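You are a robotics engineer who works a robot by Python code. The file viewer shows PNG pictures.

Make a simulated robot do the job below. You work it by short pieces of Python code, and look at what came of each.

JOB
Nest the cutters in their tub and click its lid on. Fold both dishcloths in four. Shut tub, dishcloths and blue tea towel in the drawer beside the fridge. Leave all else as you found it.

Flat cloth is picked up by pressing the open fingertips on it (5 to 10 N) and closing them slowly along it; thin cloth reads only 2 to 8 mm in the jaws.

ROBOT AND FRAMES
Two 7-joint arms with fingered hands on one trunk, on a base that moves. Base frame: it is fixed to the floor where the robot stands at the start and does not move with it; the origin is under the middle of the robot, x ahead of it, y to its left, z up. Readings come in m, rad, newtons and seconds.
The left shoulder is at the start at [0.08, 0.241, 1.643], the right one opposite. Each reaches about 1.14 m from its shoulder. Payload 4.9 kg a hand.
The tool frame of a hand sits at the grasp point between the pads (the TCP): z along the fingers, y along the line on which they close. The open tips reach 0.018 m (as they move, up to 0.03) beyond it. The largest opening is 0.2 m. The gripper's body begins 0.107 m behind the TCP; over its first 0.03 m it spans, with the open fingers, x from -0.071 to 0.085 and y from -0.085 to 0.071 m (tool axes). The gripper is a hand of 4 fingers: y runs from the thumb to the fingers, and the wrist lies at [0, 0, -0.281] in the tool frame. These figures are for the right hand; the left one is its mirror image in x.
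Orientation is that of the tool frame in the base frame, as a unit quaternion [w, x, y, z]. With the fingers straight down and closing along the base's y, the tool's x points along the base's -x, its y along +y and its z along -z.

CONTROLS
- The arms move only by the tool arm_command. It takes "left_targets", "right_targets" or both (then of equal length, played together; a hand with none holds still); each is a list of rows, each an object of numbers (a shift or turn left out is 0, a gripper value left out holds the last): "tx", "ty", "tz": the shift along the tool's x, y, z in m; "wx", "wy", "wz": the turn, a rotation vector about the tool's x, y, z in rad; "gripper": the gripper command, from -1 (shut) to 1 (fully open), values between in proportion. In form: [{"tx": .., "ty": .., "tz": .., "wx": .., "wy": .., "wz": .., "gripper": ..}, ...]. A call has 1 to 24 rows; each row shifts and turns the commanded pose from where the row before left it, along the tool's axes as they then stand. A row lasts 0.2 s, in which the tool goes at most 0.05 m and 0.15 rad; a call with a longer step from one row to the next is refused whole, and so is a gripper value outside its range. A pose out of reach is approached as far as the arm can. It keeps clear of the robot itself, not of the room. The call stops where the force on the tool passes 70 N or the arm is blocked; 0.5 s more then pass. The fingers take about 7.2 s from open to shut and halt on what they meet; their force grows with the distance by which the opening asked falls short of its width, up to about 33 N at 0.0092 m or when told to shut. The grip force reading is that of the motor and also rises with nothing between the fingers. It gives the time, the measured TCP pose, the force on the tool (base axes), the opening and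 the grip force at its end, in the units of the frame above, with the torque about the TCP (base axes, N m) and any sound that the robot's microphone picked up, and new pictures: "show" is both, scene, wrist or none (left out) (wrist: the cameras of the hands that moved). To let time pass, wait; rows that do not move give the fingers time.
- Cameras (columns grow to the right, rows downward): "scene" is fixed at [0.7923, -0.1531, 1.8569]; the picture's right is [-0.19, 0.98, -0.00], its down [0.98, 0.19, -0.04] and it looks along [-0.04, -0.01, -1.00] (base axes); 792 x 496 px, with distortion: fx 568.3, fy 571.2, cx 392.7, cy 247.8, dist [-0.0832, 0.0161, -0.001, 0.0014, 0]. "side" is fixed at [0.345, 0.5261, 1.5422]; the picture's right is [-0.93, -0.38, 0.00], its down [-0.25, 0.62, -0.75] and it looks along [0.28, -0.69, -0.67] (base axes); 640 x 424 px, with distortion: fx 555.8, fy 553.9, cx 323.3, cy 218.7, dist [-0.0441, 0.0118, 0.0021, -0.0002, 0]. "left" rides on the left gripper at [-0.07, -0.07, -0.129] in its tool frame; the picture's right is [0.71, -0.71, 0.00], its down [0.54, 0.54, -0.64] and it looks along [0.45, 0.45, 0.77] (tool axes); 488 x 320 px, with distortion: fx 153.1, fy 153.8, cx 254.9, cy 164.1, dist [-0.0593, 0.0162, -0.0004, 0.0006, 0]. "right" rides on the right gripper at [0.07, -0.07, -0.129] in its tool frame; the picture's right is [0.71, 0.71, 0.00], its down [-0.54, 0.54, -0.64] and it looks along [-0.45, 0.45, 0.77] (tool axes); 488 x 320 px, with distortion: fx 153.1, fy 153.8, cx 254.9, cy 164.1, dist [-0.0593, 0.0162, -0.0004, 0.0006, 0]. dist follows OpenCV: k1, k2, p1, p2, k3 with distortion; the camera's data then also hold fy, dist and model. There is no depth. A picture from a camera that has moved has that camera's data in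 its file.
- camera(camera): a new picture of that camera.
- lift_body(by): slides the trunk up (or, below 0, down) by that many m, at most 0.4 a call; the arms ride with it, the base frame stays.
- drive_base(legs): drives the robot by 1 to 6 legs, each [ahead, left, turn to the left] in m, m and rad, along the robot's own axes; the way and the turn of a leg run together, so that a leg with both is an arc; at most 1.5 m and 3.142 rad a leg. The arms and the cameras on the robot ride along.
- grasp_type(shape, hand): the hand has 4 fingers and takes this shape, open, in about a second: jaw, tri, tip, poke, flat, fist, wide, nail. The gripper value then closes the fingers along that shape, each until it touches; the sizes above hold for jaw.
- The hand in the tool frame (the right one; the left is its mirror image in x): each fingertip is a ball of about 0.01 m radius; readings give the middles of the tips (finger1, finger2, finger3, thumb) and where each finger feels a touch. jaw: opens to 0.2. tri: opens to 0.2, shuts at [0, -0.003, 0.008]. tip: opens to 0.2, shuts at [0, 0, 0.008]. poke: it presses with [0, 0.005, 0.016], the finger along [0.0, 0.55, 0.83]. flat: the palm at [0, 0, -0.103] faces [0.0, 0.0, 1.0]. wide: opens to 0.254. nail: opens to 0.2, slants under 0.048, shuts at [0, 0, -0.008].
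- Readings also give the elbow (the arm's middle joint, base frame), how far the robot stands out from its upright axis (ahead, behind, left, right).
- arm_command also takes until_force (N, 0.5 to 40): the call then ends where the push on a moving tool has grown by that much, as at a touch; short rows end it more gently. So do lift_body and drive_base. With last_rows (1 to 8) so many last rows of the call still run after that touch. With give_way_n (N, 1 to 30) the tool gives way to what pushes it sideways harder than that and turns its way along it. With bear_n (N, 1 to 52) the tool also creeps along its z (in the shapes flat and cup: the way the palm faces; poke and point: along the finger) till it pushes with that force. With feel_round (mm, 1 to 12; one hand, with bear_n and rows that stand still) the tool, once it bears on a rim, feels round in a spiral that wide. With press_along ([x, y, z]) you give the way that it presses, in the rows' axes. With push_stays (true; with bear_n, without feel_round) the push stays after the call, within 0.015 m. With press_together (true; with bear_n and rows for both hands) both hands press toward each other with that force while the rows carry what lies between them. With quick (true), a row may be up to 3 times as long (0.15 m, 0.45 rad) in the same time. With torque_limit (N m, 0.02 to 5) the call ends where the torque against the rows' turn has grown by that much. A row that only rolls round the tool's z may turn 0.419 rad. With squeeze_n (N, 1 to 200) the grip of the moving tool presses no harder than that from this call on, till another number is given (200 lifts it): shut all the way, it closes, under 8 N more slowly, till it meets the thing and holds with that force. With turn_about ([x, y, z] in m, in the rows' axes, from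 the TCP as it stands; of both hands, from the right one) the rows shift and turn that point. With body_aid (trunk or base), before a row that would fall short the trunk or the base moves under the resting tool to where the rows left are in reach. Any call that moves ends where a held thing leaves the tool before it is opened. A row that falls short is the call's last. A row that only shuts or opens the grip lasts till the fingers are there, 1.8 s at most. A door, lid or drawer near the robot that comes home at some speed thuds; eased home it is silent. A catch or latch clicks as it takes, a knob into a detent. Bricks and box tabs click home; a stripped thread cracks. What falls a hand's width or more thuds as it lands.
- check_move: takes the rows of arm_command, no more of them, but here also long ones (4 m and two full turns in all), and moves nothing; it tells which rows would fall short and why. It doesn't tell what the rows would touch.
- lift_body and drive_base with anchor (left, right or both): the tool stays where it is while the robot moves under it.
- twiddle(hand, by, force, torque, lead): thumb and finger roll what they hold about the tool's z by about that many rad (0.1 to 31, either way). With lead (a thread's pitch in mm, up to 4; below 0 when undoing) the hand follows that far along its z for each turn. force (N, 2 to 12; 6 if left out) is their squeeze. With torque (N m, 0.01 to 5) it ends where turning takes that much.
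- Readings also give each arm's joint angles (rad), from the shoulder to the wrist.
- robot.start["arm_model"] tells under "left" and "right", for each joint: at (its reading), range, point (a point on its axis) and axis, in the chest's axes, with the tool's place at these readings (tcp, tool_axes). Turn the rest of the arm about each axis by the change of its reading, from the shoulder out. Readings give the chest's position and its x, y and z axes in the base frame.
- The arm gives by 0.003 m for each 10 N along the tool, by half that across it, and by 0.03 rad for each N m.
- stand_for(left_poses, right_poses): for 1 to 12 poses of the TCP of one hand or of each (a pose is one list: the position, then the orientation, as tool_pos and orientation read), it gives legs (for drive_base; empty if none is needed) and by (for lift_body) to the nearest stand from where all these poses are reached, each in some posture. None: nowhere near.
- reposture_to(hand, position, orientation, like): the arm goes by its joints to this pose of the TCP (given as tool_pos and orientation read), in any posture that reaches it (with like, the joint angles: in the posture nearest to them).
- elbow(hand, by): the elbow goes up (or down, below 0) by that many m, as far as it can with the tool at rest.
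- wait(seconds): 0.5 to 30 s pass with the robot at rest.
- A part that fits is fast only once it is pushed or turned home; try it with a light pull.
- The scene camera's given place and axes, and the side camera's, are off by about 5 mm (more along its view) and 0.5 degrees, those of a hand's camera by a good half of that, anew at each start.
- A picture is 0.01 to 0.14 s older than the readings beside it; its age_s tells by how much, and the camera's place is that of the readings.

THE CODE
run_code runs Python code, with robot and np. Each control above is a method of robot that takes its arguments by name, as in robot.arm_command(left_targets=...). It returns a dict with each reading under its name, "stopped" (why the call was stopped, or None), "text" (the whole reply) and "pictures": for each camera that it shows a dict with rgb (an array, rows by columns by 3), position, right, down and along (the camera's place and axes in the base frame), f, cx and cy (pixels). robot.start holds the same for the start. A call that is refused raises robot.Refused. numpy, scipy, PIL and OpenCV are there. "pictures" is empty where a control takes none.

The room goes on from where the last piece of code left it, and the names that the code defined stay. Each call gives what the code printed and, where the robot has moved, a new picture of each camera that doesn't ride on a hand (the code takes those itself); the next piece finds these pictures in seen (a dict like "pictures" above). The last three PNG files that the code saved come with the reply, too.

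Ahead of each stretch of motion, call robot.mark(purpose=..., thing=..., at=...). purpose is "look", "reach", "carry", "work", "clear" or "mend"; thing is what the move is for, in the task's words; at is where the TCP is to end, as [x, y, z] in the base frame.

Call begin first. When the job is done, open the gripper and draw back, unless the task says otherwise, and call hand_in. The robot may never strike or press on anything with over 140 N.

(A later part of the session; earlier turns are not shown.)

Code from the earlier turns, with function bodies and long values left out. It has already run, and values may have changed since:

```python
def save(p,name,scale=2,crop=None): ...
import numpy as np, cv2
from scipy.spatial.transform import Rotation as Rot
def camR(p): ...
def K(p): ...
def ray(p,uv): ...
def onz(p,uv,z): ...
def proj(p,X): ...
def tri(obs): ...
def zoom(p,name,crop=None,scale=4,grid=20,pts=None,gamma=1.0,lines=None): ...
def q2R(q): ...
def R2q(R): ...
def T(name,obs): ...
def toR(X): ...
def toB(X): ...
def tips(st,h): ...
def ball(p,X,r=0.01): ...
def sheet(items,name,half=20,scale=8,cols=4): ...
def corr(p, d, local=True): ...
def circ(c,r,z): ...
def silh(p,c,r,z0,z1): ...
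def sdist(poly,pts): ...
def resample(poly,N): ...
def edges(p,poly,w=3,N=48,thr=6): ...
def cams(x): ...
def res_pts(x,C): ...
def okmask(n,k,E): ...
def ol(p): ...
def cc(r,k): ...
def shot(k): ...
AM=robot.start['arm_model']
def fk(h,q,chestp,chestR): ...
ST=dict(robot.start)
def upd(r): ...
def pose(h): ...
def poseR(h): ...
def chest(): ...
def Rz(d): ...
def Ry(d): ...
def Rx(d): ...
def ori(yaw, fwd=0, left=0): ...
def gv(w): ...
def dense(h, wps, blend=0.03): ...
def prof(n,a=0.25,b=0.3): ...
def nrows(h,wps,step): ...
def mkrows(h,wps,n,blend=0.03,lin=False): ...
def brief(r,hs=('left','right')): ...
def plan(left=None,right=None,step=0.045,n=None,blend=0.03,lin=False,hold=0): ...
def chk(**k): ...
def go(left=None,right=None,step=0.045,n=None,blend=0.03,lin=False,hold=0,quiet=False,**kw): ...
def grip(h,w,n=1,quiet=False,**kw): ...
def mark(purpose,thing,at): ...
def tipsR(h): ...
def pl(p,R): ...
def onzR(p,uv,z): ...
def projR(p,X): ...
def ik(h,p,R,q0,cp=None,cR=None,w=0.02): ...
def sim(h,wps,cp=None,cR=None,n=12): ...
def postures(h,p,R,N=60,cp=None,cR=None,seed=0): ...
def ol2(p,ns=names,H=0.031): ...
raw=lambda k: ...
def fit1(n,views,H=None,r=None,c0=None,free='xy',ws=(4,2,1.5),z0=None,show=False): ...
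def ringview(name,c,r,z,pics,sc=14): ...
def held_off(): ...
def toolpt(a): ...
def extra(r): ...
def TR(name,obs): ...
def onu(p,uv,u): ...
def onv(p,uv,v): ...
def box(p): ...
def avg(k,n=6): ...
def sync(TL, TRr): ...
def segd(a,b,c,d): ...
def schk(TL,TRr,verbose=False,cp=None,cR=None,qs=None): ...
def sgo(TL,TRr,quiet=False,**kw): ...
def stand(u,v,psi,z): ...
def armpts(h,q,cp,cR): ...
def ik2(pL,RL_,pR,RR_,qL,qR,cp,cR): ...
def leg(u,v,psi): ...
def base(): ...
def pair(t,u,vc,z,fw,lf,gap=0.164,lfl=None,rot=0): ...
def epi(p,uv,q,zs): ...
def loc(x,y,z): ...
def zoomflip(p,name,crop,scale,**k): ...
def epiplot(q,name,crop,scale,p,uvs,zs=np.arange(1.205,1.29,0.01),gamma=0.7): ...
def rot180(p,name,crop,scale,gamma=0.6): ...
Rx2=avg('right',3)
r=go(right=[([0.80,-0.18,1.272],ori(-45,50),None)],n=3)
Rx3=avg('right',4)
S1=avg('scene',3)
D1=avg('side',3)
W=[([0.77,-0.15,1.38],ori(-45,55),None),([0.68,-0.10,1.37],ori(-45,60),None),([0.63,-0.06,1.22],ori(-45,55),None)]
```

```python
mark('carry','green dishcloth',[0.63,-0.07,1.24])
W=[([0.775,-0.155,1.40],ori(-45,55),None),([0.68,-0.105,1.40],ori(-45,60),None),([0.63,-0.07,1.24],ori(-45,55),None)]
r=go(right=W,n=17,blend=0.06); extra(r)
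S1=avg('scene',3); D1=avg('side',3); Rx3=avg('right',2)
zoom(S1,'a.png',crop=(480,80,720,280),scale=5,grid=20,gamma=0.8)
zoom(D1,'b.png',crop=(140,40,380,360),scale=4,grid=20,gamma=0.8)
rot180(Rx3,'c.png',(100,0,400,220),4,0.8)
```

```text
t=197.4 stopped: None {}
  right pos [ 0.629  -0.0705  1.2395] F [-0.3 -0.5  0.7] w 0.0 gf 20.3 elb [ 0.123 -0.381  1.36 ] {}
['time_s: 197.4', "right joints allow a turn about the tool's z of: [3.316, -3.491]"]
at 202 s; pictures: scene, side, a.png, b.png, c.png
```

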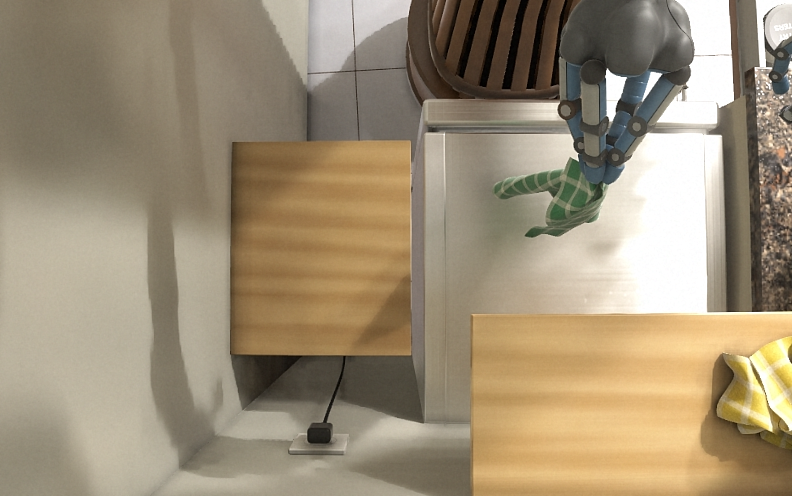

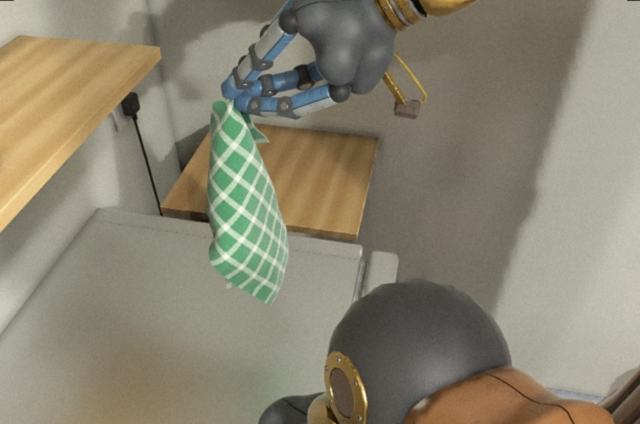

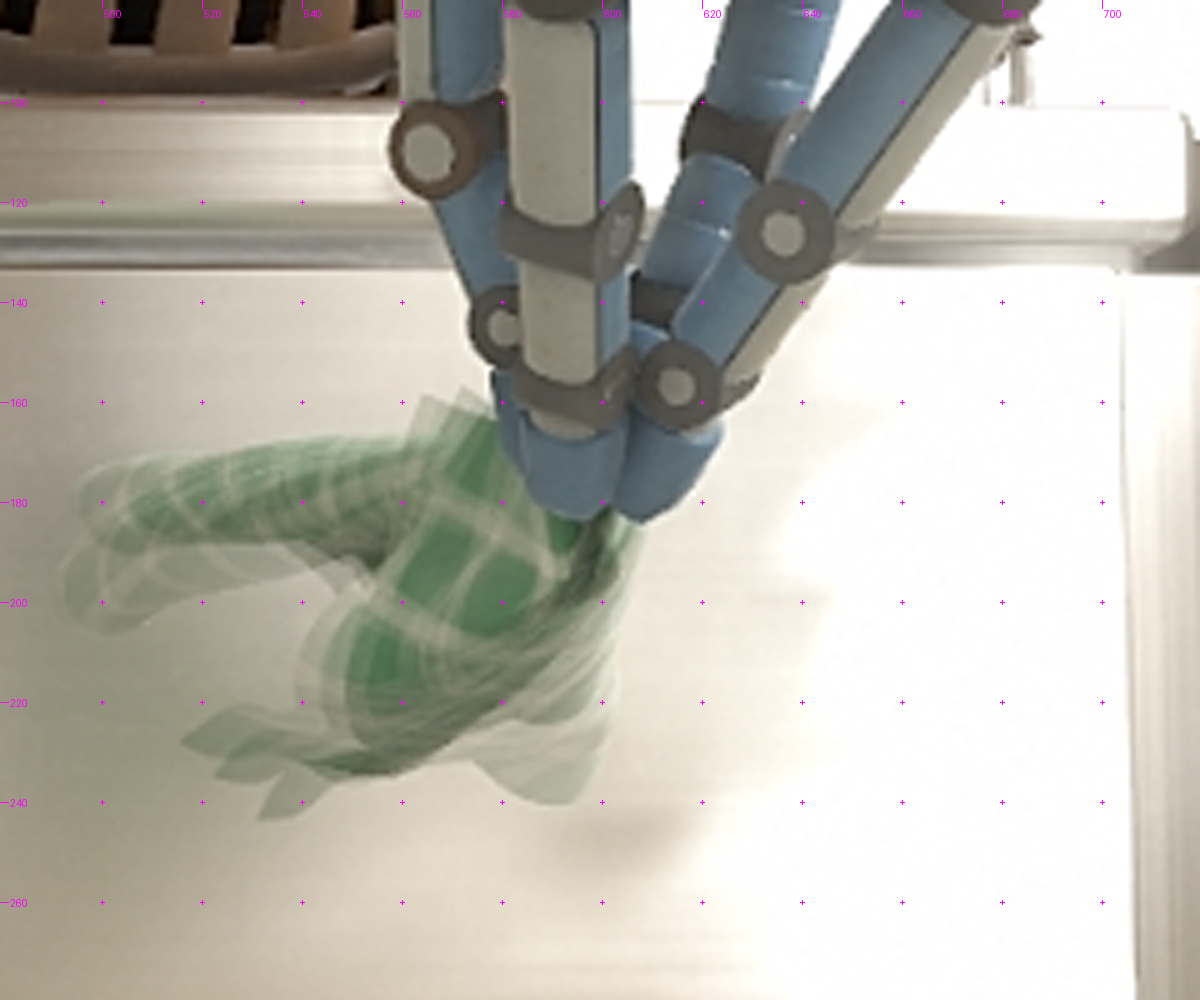

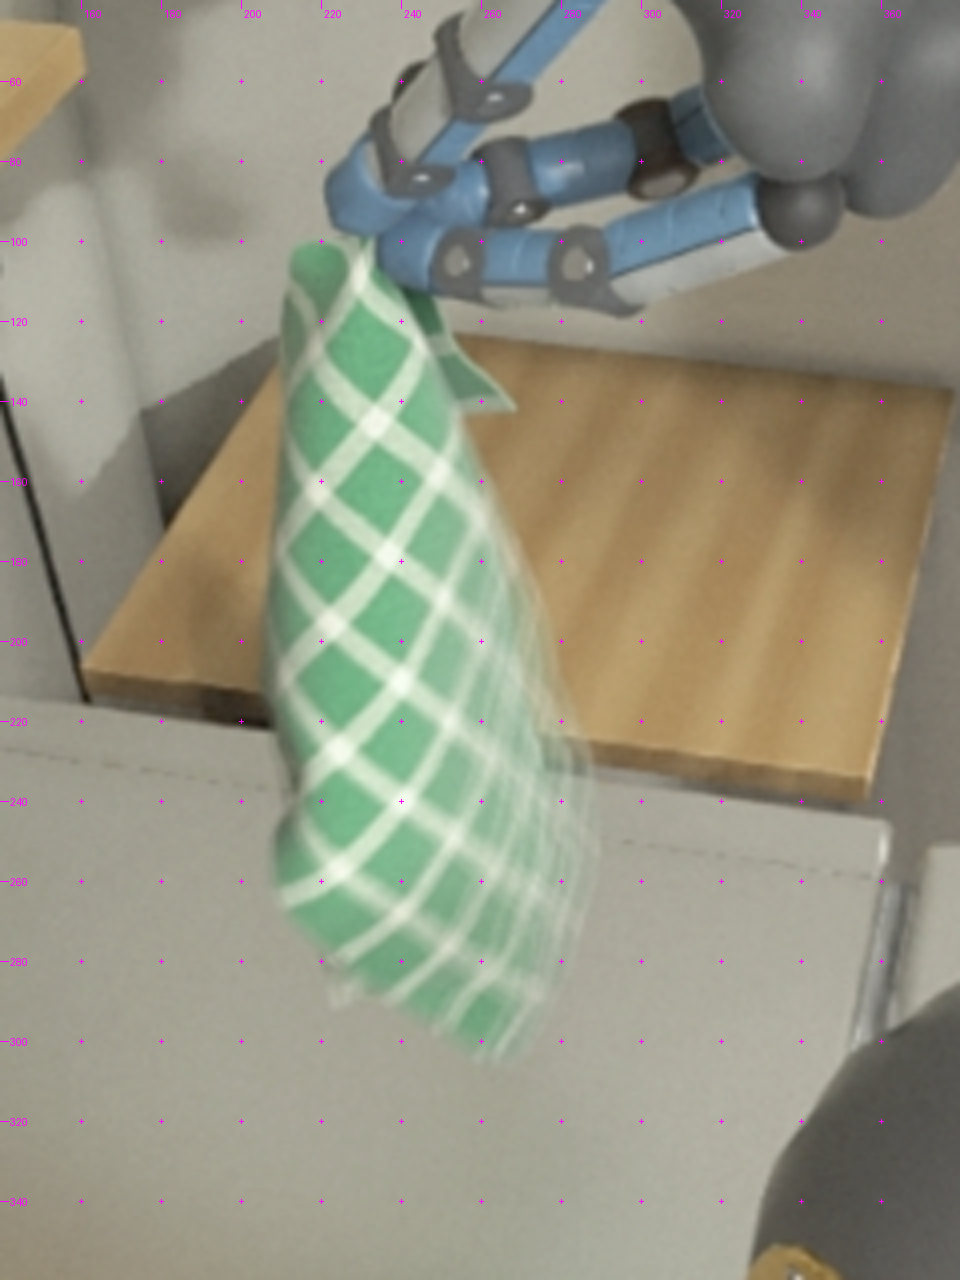

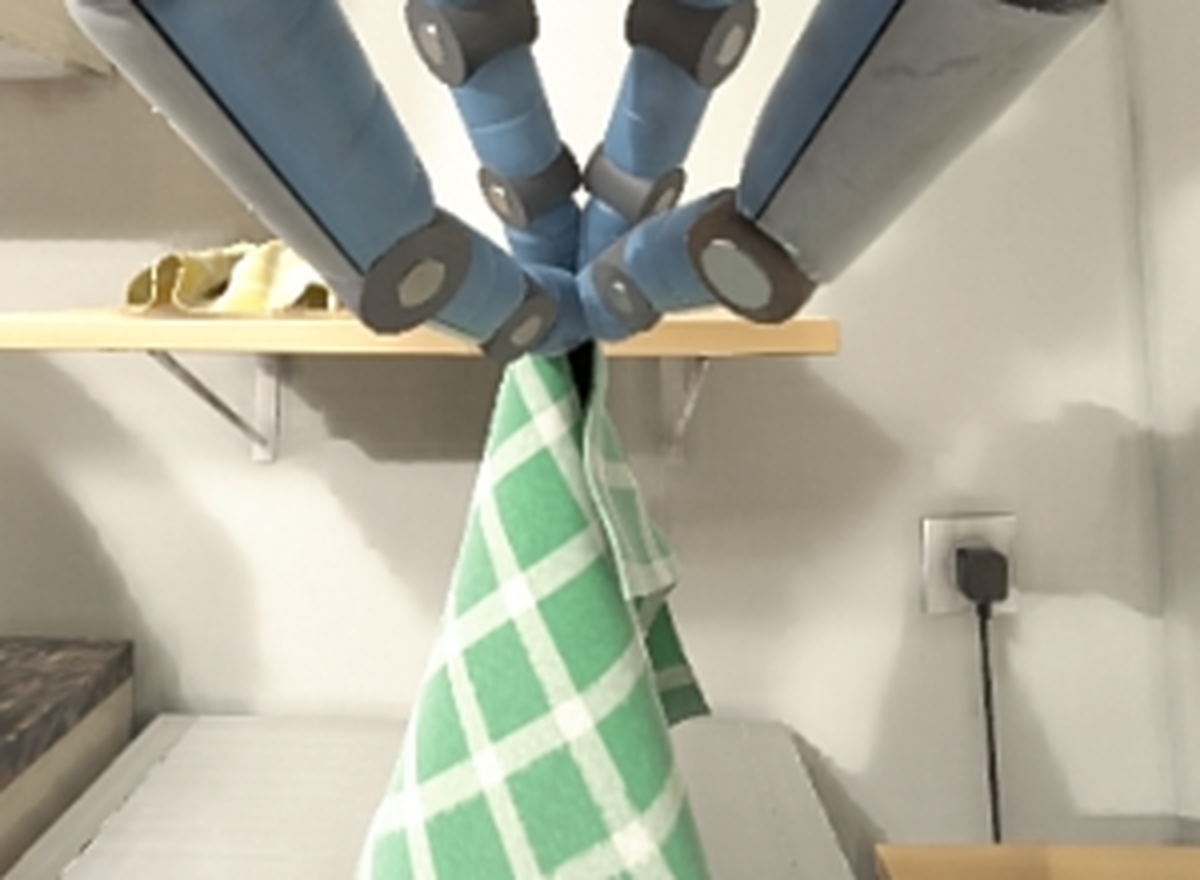

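```python
S1=shot('scene'); D1=shot('side'); Rx3=shot('right'); Lx=shot('left')
zoom(S1,'a.png',crop=(480,130,640,260),scale=9,grid=10,gamma=0.7)
zoom(D1,'b.png',crop=(170,80,320,320),scale=5,grid=20,gamma=0.8)
def rotz(p,name,crop=None,scale=3,gamma=0.8,grid=20,pts=None):
    zoom(p,name,crop=crop,scale=scale,grid=grid,gamma=gamma,pts=pts)
zoom(Rx3,'c.png',crop=(170,0,350,160),scale=7,grid=20,gamma=0.8)
```

```text
at 202 s; pictures: a.png, b.png, c.png
```

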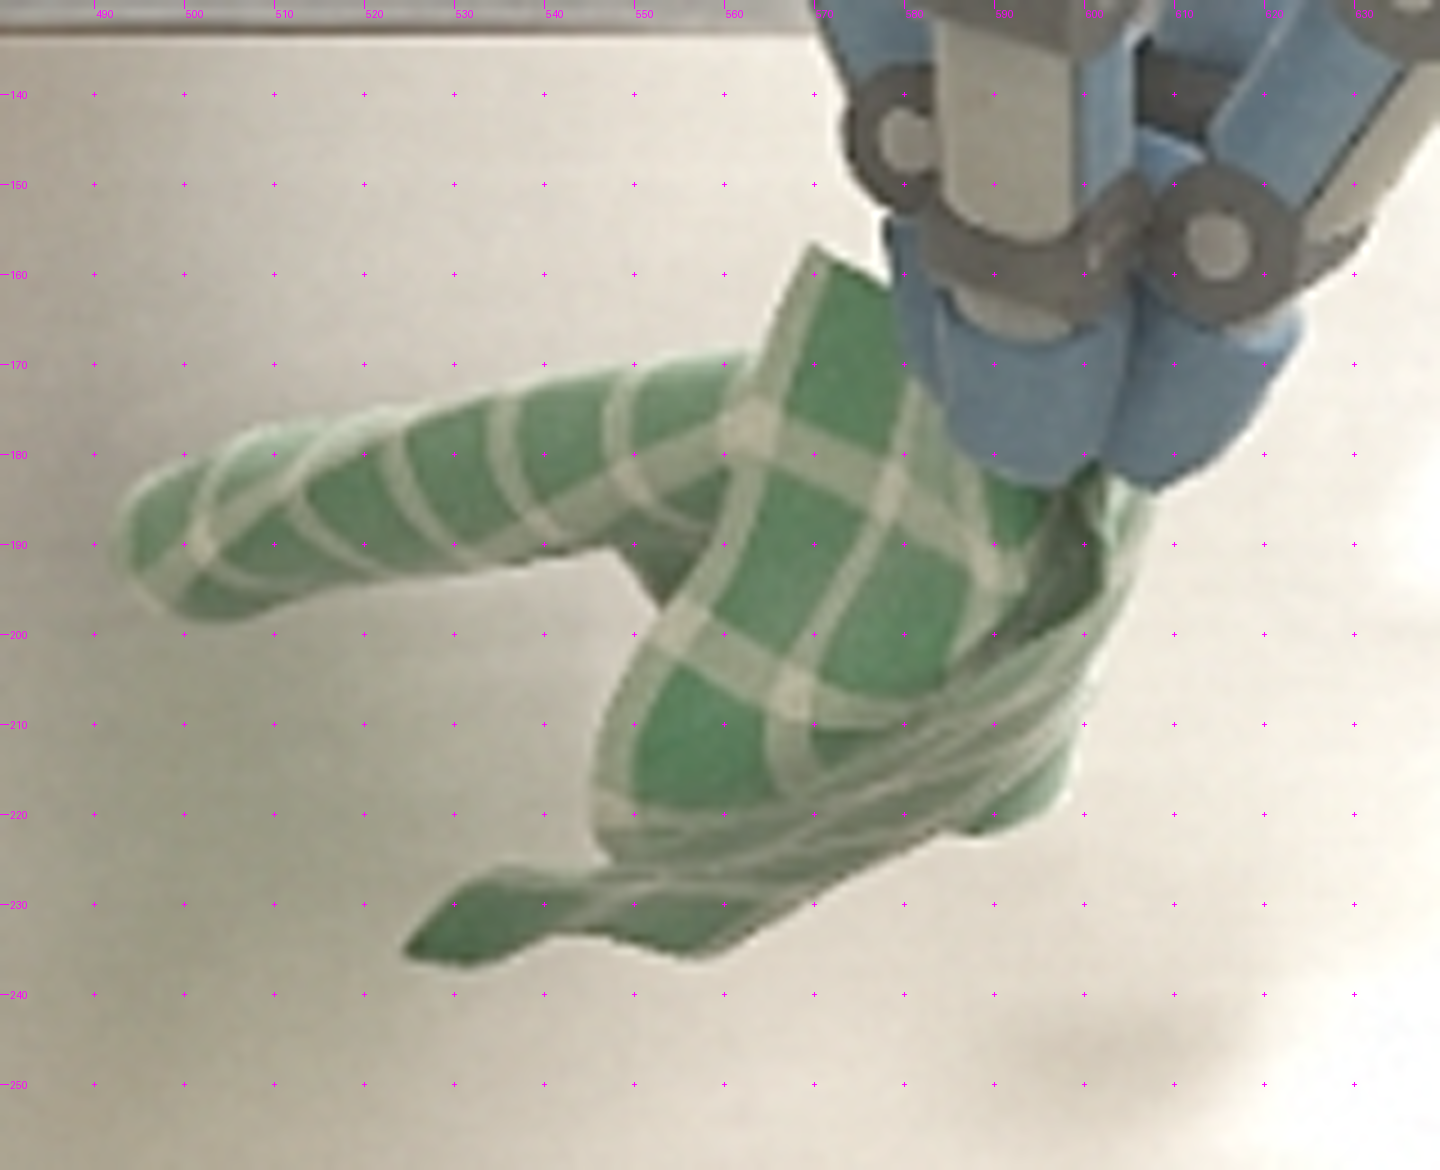

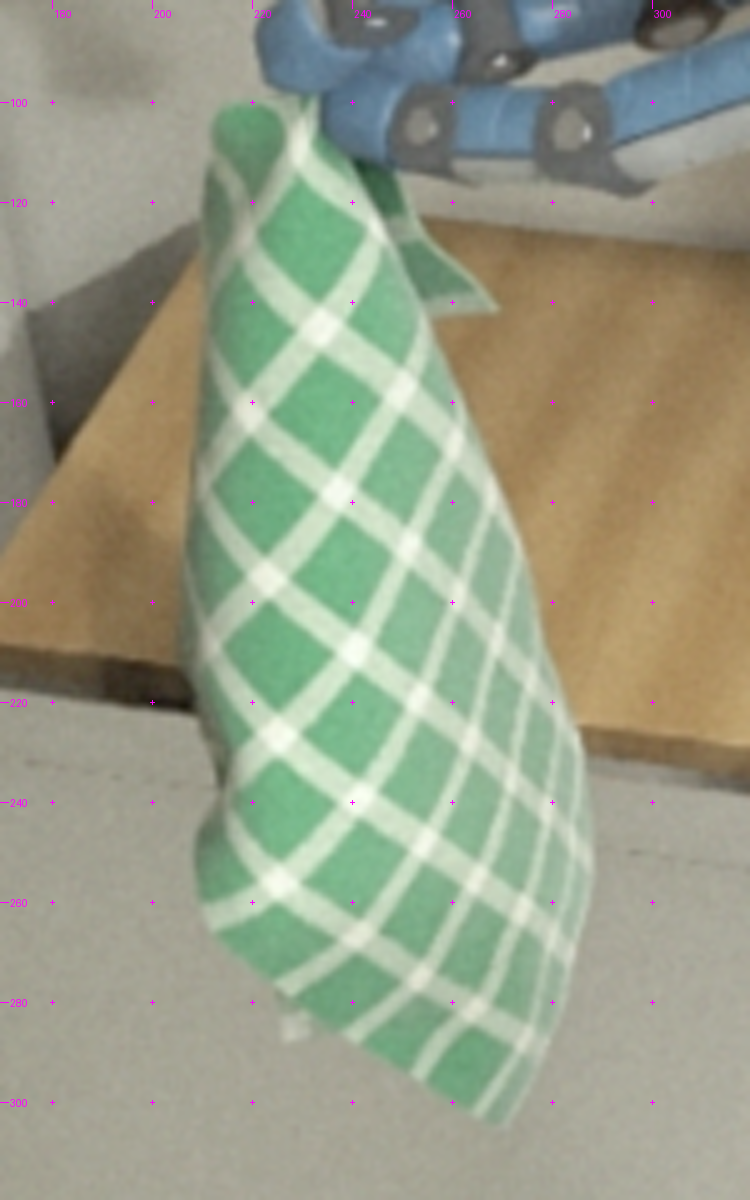

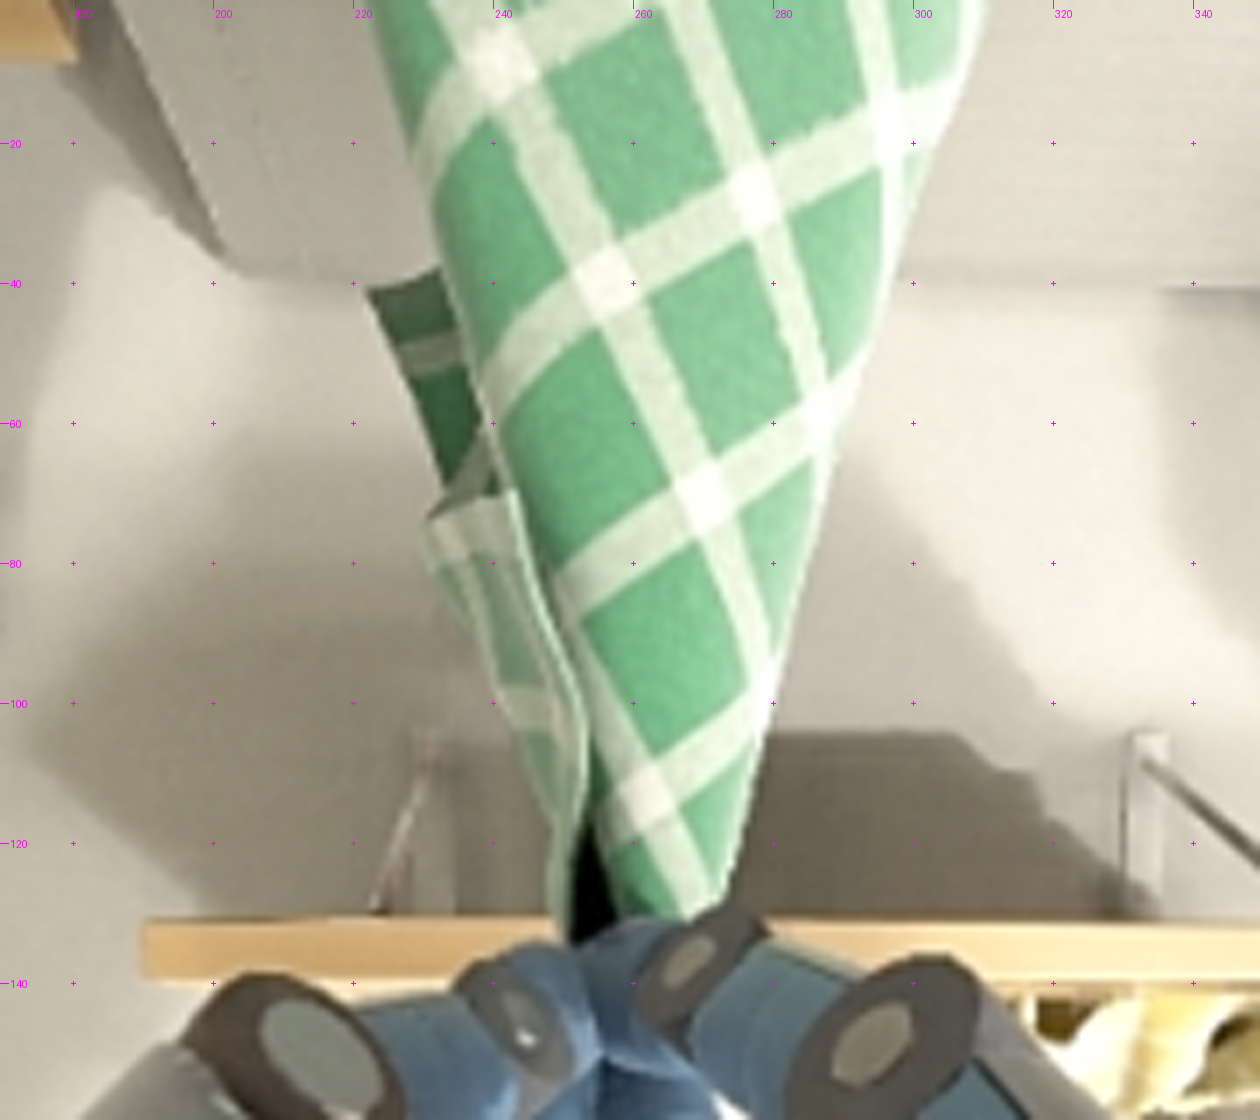

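```python
Dd=TR('D',[(S1,(570,157)),(D1,(269,141)),(Rx3,(243,70))])
Bb=TR('B',[(S1,(524,235)),(Rx3,(222,41))])
zoom(Lx,'a.png',scale=3,grid=40,gamma=0.9)
print([np.round(projR(S1,onzR(D1,(270,305),z))) for z in (0.9,0.92,0.94,0.96,0.98)],[onzR(D1,(270,305),z).round(3) for z in (0.9,0.92,0.94,0.96,0.98)])
print([np.round(projR(Lx,onzR(D1,(270,305),z))) for z in (0.9,0.92,0.94,0.96,0.98)])
print([np.round(projR(S1,onzR(D1,(228,287),z))) for z in (0.9,0.92,0.94,0.96,0.98)],[onzR(D1,(228,287),z).round(3) for z in (0.9,0.92,0.94,0.96,0.98)])
```

```text
D [ 0.6103 -0.0817  1.1624] [array([ 0.2, -0.4]), array([-0.2,  1.2]), array([-1.2,  1.4])]
B [ 0.7018 -0.119   1.0709] [array([0.6, 0.2]), array([-0.6, -0.3])]
[array([545., 189.]), array([557., 184.]), array([570., 179.]), array([583., 174.]), array([597., 168.])] [array([ 0.614, -0.043,  0.9  ]), array([ 0.608, -0.028,  0.92 ]), array([ 0.603, -0.013,  0.94 ]), array([0.598, 0.002, 0.96 ]), array([0.592, 0.018, 0.98 ])]
[array([105., 136.]), array([104., 141.]), array([104., 146.]), array([103., 151.]), array([103., 158.])]
[array([534., 231.]), array([546., 226.]), array([559., 220.]), array([573., 214.]), array([587., 208.])] [array([ 0.685, -0.064,  0.9  ]), array([ 0.678, -0.048,  0.92 ]), array([ 0.67 , -0.032,  0.94 ]), array([ 0.662, -0.016,  0.96 ]), array([ 0.655, -0.   ,  0.98 ])]
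at 202 s; pictures: a.png
```

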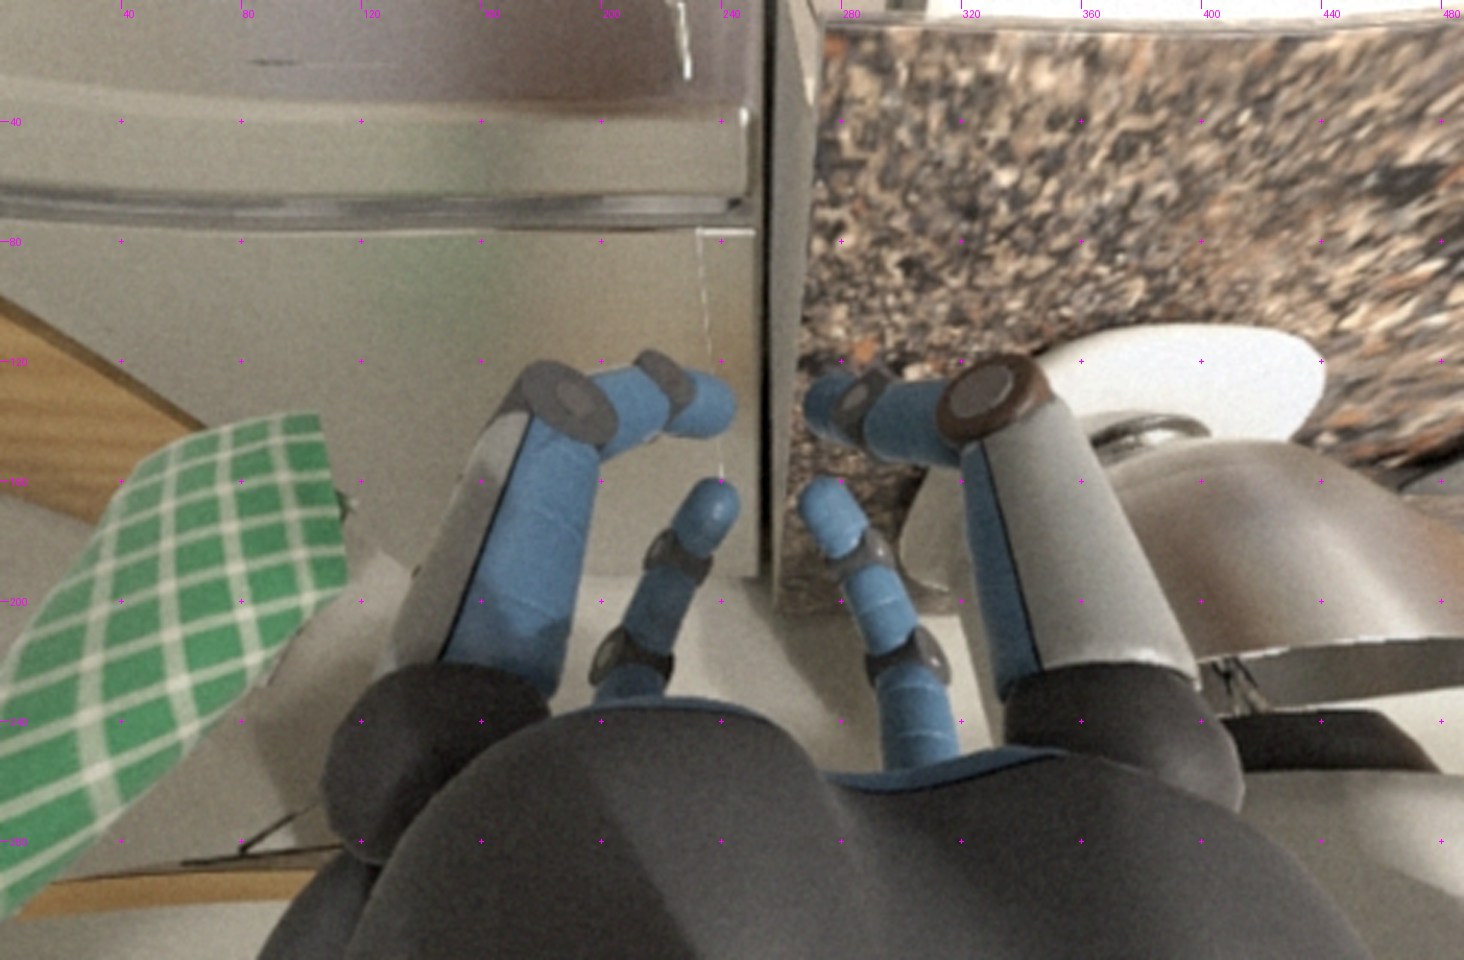

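```python
zoom(Lx,'a.png',crop=(0,120,140,240),scale=10,grid=10,gamma=0.8)
zoom(D1,'b.png',crop=(195,210,300,315),scale=11,grid=10,gamma=0.8)
Ee=TR('E',[(D1,(270,305)),(Lx,(106,138))])
Ff=TR('F',[(D1,(228,287)),(Lx,(118,168))])
```

```text
E [ 0.6123 -0.0361  0.908 ] [array([-0.6,  0.6]), array([-0.7, -0.1])]
F [ 0.6642 -0.019   0.9556] [array([-0.3,  0.3]), array([-0.3, -0. ])]
at 202 s; pictures: a.png, b.png
```

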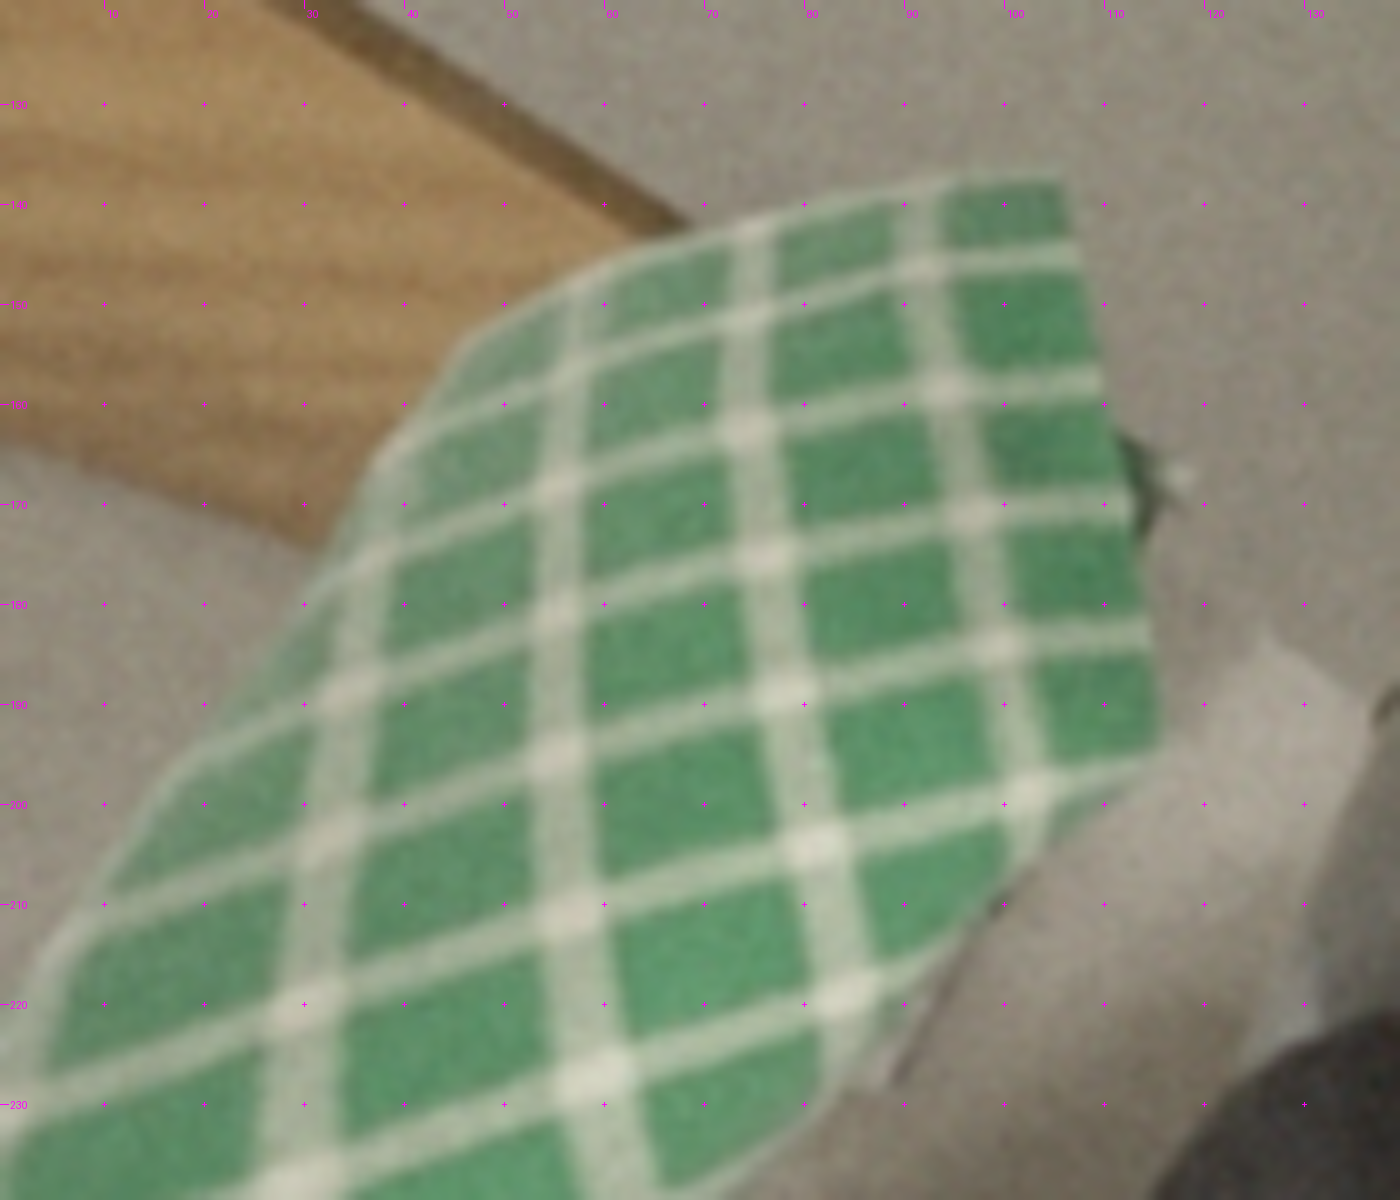

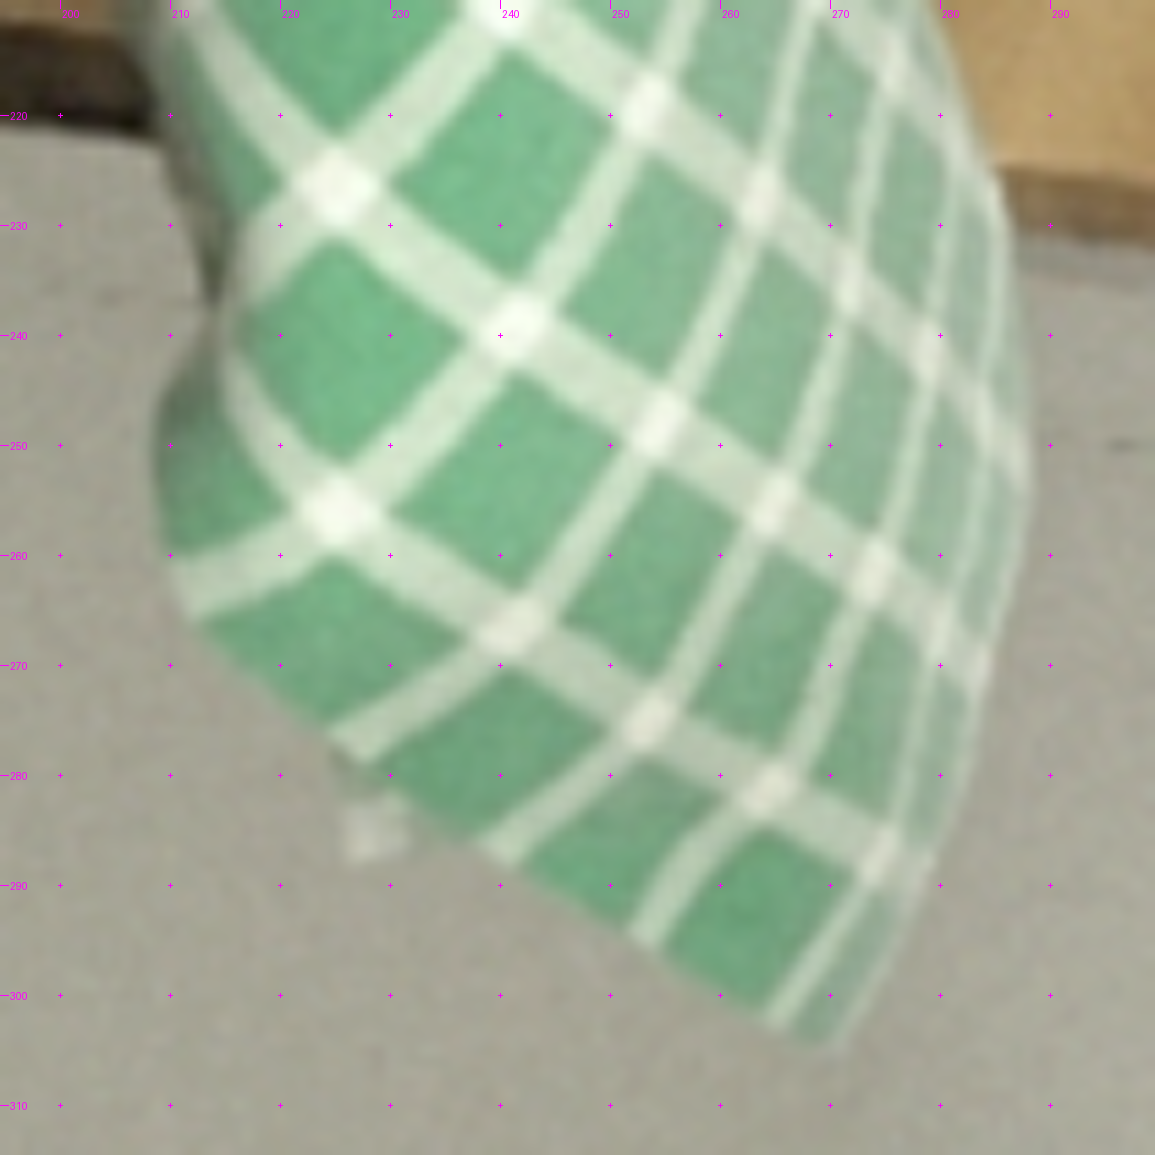

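```python
s1=[(275,288),(265,281),(253,275),(241,267),(225,256)]; l1=[(92,146),(94,158),(97,171),(99.5,184),(103,199)]
s2=[(280,266),(273,262),(265,256),(254,248),(241,239),(225,227)]; l2=[(75,151),(74,163),(76,175),(78,189),(81,204),(85,219)]
P1=np.array([TR('1',[(D1,a),(Lx,b)]) for a,b in zip(s1,l1)]); P2=np.array([TR('2',[(D1,a),(Lx,b)]) for a,b in zip(s2,l2)])
print(np.linalg.norm(np.diff(P1,axis=0),axis=1),np.linalg.norm(np.diff(P2,axis=0),axis=1),np.linalg.norm(P1-P2[:5],axis=1))
Q=np.array([Ee,P1[0],P1[1],P2[0],P2[1]]); print(np.linalg.svd(Q-Q.mean(0))[2])
```

```text
1 [ 0.6053 -0.0436  0.9388] [array([-0.7,  0.6]), array([-0.8, -0.1])]
1 [ 0.6155 -0.0329  0.9632] [array([-0.8,  0.7]), array([-1. , -0.1])]
1 [ 0.6261 -0.0191  0.9885] [array([-0.6,  0.5]), array([-0.7, -0. ])]
1 [ 0.6373 -0.009   1.0124] [array([-0.7,  0.6]), array([-0.8,  0. ])]
1 [ 0.6533 -0.0005  1.0378] [array([-0.9,  0.8]), array([-1. ,  0.1])]
2 [ 0.6057 -0.0733  0.9525] [array([-1.1,  0.8]), array([-1.5, -0.2])]
2 [ 0.608  -0.0541  0.9818] [array([-0.2,  0.2]), array([-0.3, -0. ])]
2 [ 0.6146 -0.0409  1.0054] [array([-0.6,  0.4]), array([-0.8, -0. ])]
2 [ 0.6243 -0.0292  1.0302] [array([-0.6,  0.5]), array([-0.8,  0. ])]
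2 [ 0.6359 -0.0178  1.055 ] [array([-0.7,  0.6]), array([-0.9,  0.1])]
2 [ 0.6525 -0.0115  1.0777] [array([-1.1,  0.9]), array([-1.3,  0.2])]
[0.0285 0.0308 0.0283 0.0312] [0.0351 0.0278 0.0291 0.0297 0.0288] [0.0327 0.0292 0.0298 0.0299 0.03  ]
[[ 0.034   0.2718 -0.9618]
 [-0.2126 -0.9383 -0.2726]
 [-0.9766  0.2137  0.0259]]
at 202 s; pictures: none, as the robot has not moved
```

```python
def hz(h,z,c):
    z=np.array(z,float); z/=np.linalg.norm(z); c=np.array(c,float); c-=z*(c@z); c/=np.linalg.norm(c); s=np.cross(z,c)
    # right: c=(x-y)/r2, s=z x c=(y+x)/r2 ; left: c=-(x+y)/r2, s=(x-y)/r2
    if h=='right': x=(c+s)/2**.5; y=(s-c)/2**.5
    else: x=(s-c)/2**.5; y=(-c-s)/2**.5
    return np.array([x,y,z]).T
print(np.abs(hz('right',[0,0,-1],[-1,0,0])-ori(-45)).max(),np.abs(hz('left',[0,0,-1],[-1,0,0])-ori(-135)).max(), Rz(90)@[1,0,0])
yawR=50
pR=np.array([0.63,-0.07,1.36]); RR=Rz(yawR)@ori(-45,55)
tipc=poseR('right')[0]+0.008*poseR('right')[1][:,2]
Ep=pR+0.008*RR[:,2]+Rz(yawR)@(Ee-tipc); ad=Rz(yawR)@np.array([-0.21,-0.98,0]); print(Ep,ad)
RL=hz('left',ad,np.cross(ad,[0,0,1]))
pL=Ep+[0,0,0.015]-0.10*ad
TL=[(6,np.array([0.50,0.22,1.07]),Rot.from_matrix([poseR('left')[1],RL]).mean().as_matrix(),0.05),(14,pL,RL,0.05)]
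TRr=[(10,pR,RR,None),(14,pR,RR,None)]
schk(TL,TRr,verbose=2)
```

```text
1.1102230246251565e-16 2.220446049250313e-16 [0. 1. 0.]
[ 0.593  -0.0606  1.0285] [ 0.6157 -0.7908  0.    ]
left 14 max step 0.035 0.179
right 14 max step 0.018 0.131
min hand gap 0.393
['left hand would fall short: row 8, 9, 10, 11, 12, 13, 14 (row 8: joint 1, 3 at its end (1 is at the shoulder); short by 0.008 m and 0.035 rad; another posture of the arm reaches the last pose; with body_aid the robot looks for a place from which the rows are in reach)']
2  [0.5  0.29 1.06] [ 1.6  0.9 -2.4  2.   0.4 -1.   0.2] 0.00 el [0.13 0.6  1.46] | [ 0.63 -0.07  1.25] [-1.3 -0.5  0.6  2.2 -0.4 -1.1  0.1] 0.00 el [ 0.12 -0.4   1.37] | 0.43
4  [0.5  0.26 1.06] [ 1.7  0.9 -2.5  2.   0.6 -0.7  0.1] 0.00 el [0.1  0.61 1.47] | [ 0.63 -0.07  1.28] [-1.4 -0.7  0.7  2.3 -0.1 -1.  -0.1] 0.00 el [ 0.14 -0.45  1.4 ] | 0.53
6  [0.5  0.22 1.07] [ 1.6  1.  -2.6  1.9  0.9 -0.2  0.1] 0.00 el [0.13 0.63 1.49] | [ 0.63 -0.07  1.32] [-1.6 -0.9  0.9  2.3  0.2 -0.8 -0.2] 0.00 el [ 0.19 -0.53  1.47] | 0.63
8  [0.51 0.17 1.07] [ 1.9  0.8 -2.6  1.7  1.9 -0.3 -1. ] 0.01 el [0.07 0.56 1.42] | [ 0.63 -0.07  1.35] [-1.7 -1.1  1.   2.3  0.4 -0.6 -0.3] 0.00 el [ 0.25 -0.58  1.56] | 0.69
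10  [0.52 0.1  1.06] [ 1.8  0.6 -2.6  1.5  2.7 -0.4 -1.8] 0.12 el [0.11 0.51 1.39] | [ 0.63 -0.07  1.36] [-1.7 -1.2  1.   2.3  0.6 -0.6 -0.4] 0.00 el [ 0.25 -0.59  1.57] | 0.70
12  [0.53 0.04 1.05] [ 1.8  0.4 -2.6  1.2  2.9 -0.7 -2. ] 0.12 el [0.12 0.43 1.35] | [ 0.63 -0.07  1.36] [-1.7 -1.1  1.   2.3  0.6 -0.6 -0.4] 0.00 el [ 0.25 -0.59  1.57] | 0.70
14  [0.53 0.02 1.04] [ 1.8  0.3 -2.6  1.1  2.9 -0.8 -2. ] 0.11 el [0.12 0.39 1.34] | [ 0.63 -0.07  1.36] [-1.7 -1.1  1.   2.3  0.6 -0.6 -0.4] 0.00 el [ 0.25 -0.59  1.57] | 0.69
at 202 s; pictures: scene, side
```

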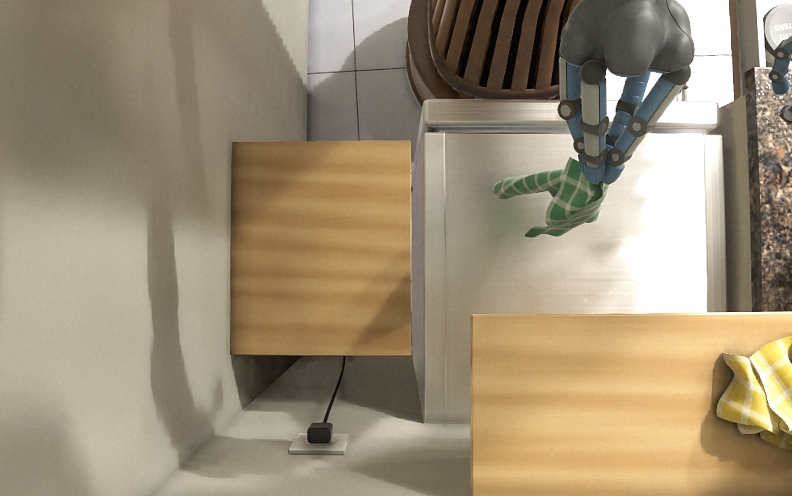

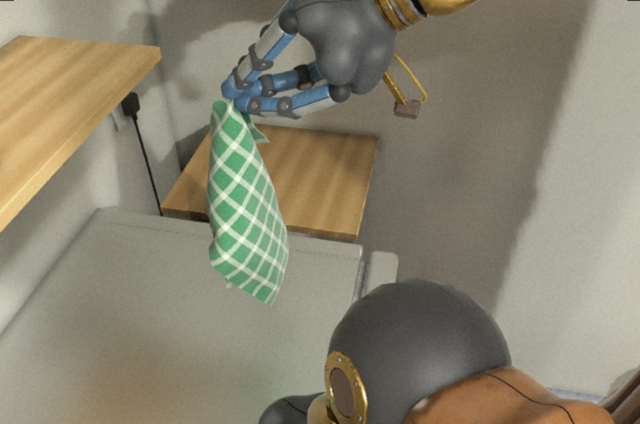

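```python
cands=[]
for k,v in list(globals().items()):
    if isinstance(v,dict) and 'rgb' in v and 'along' in v:
        al=toR(v['along']); o=toR(v['position']); X=np.array([-0.45,0.0,0.0]); d=(X-o)/np.linalg.norm(X-o)
        cands.append((round(float(np.degrees(np.arccos(al@d))),0),k,o.round(2),np.round(projR(v,X)),v['rgb'].shape[:2]))
for c in sorted(cands,key=lambda c:c[0])[:10]: print(c)
print([ (k,ST[k]) for k in ST if 'stand' in k])
print([l for l in r['text'].split('\n')])
```

```text
(32.0, 'S0', array([ 0.75, -0.3 ,  1.86]), array([481., -83.]), (496, 792))
(32.0, 'S1', array([ 0.75, -0.3 ,  1.86]), array([481., -83.]), (496, 792))
(32.0, 'S2', array([ 0.75, -0.3 ,  1.86]), array([481., -83.]), (496, 792))
(32.0, 'S3', array([ 0.75, -0.3 ,  1.86]), array([481., -83.]), (496, 792))
(32.0, 'S', array([ 0.75, -0.3 ,  1.86]), array([481., -83.]), (496, 792))
(32.0, 'S4', array([ 0.75, -0.3 ,  1.86]), array([481., -83.]), (496, 792))
(32.0, 'S5', array([ 0.75, -0.3 ,  1.86]), array([481., -83.]), (496, 792))
(32.0, 'S6', array([ 0.75, -0.3 ,  1.86]), array([481., -83.]), (496, 792))
(32.0, 'S7', array([ 0.75, -0.3 ,  1.86]), array([481., -83.]), (496, 792))
(32.0, 'S8', array([ 0.75, -0.3 ,  1.86]), array([481., -83.]), (496, 792))
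[('stands out', [0.6, 0.3, 0.65, 0.5])]
['time_s: 197.4', 'left_tool_pos: [0.4278, 0.3958, 1.0507]', 'left_orientation: [0.037, 0.872, 0.472, 0.123]', 'left_contact_force: [1.5, 0.3, -1.2]', 'left_ft_torque: [0.13, 0.18, 0.13]', 'left_grip_width: 0.0395', 'left_gripper_force: 0.2', 'left_shape: jaw', 'left_fingertips: [[-0.0299, 0.0012, 0.0085], [-0.0001, 0.0301, 0.008], [0.0295, 0.0, 0.008], [0.0, -0.0297, 0.0073]]', 'left_joint angles: [1.588, 0.853, -2.423, 2.009, 0.319, -1.176, 0.173]', 'left_elbow: [0.037, 0.611, 1.455]', 'right_tool_pos: [0.6309, 0.0502, 1.2395]', 'right_orientation: [0.406, 0.26, 0.849, 0.218]', 'right_contact_force: [-0.2, -0.5, 0.7]', 'right_ft_torque: [0.05, 0.11, 0.04]', 'right_grip_width: 0.0', 'right_gripper_force: 20.3', 'right_shape: jaw', 'right_fingertips: [[0.0115, -0.0037, 0.0105], [0.0005, 0.0087, 0.0132], [-0.0096, -0.0012, 0.0126], [-0.0003, -0.0109, 0.0115]]', 'right_joint angles: [-1.3, -0.482, 0.55, 2.196, -0.503, -1.152, 0.178]', 'right_elbow: [0.193, -0.351, 1.36]', "right joints allow a turn about the tool's z of: [3.316, -3.491]", 'trunk travel left (down, up): [-0.79, 0.05]', 'robot x, y, heading: [0.0524, 0.0453, 0.211]', 'stands out: [0.6, 0.3, 0.65, 0.5]', 'chest position: [0.057, 0.0467, 1.772]', 'chest axes: [[0.978, 0.2085, -0.0019], [-0.2085, 0.978, -0.0008], [0.0017, 0.0011, 1.0]]']
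at 202 s; pictures: none, as the robot has not moved
```

```python
yawR=20
pR=np.array([0.645,-0.06,1.335]); RR=Rz(yawR)@ori(-45,55)
Ep=pR+0.008*RR[:,2]+Rz(yawR)@(Ee-tipc); ad=Rz(yawR)@np.array([0.36,-0.93,0]); print(Ep,ad)
RL=hz('left',ad,np.cross(ad,[0,0,1]))
pL=Ep+[0,0,-0.025]-0.07*ad
sim('right',[(pR,RR,None)],n=4)
for m,q,el in postures('left',pL,RL,N=50)[:14]: print(round(m,2),q.round(2),el.round(2))
```

```text
[ 0.6176 -0.0334  1.0035] [ 0.6564 -0.7508  0.    ]
[ 0.63 -0.07  1.26] [-1.33 -0.5   0.61  2.23 -0.41 -1.12  0.09] 0.0 [ 0.13 -0.39  1.37]
[ 0.64 -0.07  1.29] [-1.38 -0.54  0.71  2.3  -0.26 -1.1  -0.04] 0.0 [ 0.14 -0.41  1.37]
[ 0.64 -0.06  1.32] [-1.45 -0.58  0.83  2.35 -0.09 -1.09 -0.15] 0.0 [ 0.15 -0.43  1.38]
[ 0.64 -0.06  1.34] [-1.48 -0.61  0.89  2.37 -0.   -1.08 -0.21] 0.0 [ 0.16 -0.44  1.39]
0.69 [-0.56 -0.04  0.31  0.72 -0.75  1.03  1.24] [0.16 0.28 1.32]
0.69 [ 0.05 -0.04 -0.23  0.72 -0.82  1.05  1.26] [0.16 0.27 1.32]
0.69 [-0.14 -0.04 -0.06  0.72 -0.8   1.05  1.26] [0.16 0.27 1.32]
0.69 [-0.57 -0.04  0.33  0.72 -0.75  1.03  1.24] [0.16 0.28 1.32]
0.69 [ 0.18 -0.04 -0.35  0.72 -0.84  1.06  1.27] [0.16 0.27 1.32]
0.69 [-0.72 -0.04  0.46  0.72 -0.73  1.03  1.24] [0.16 0.28 1.32]
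0.69 [ 0.07 -0.04 -0.25  0.72 -0.82  1.05  1.26] [0.16 0.27 1.32]
0.69 [-0.71 -0.04  0.45  0.72 -0.73  1.03  1.24] [0.16 0.28 1.32]
0.69 [-0.01 -0.04 -0.18  0.72 -0.82  1.05  1.26] [0.16 0.27 1.32]
0.69 [-0.97 -0.05  0.67  0.72 -0.69  1.02  1.22] [0.16 0.29 1.32]
0.69 [ 0.66 -0.05 -0.76  0.72 -0.92  1.08  1.29] [0.16 0.26 1.32]
0.69 [-1.16 -0.06  0.83  0.72 -0.64  1.01  1.21] [0.16 0.29 1.32]
0.69 [ 0.74 -0.06 -0.82  0.72 -0.94  1.08  1.29] [0.16 0.26 1.32]
0.6 [ 0.48 -0.04 -0.61  0.72  2.26 -1.07 -1.86] [0.16 0.27 1.32]
at 202 s; pictures: none, as the robot has not moved
```

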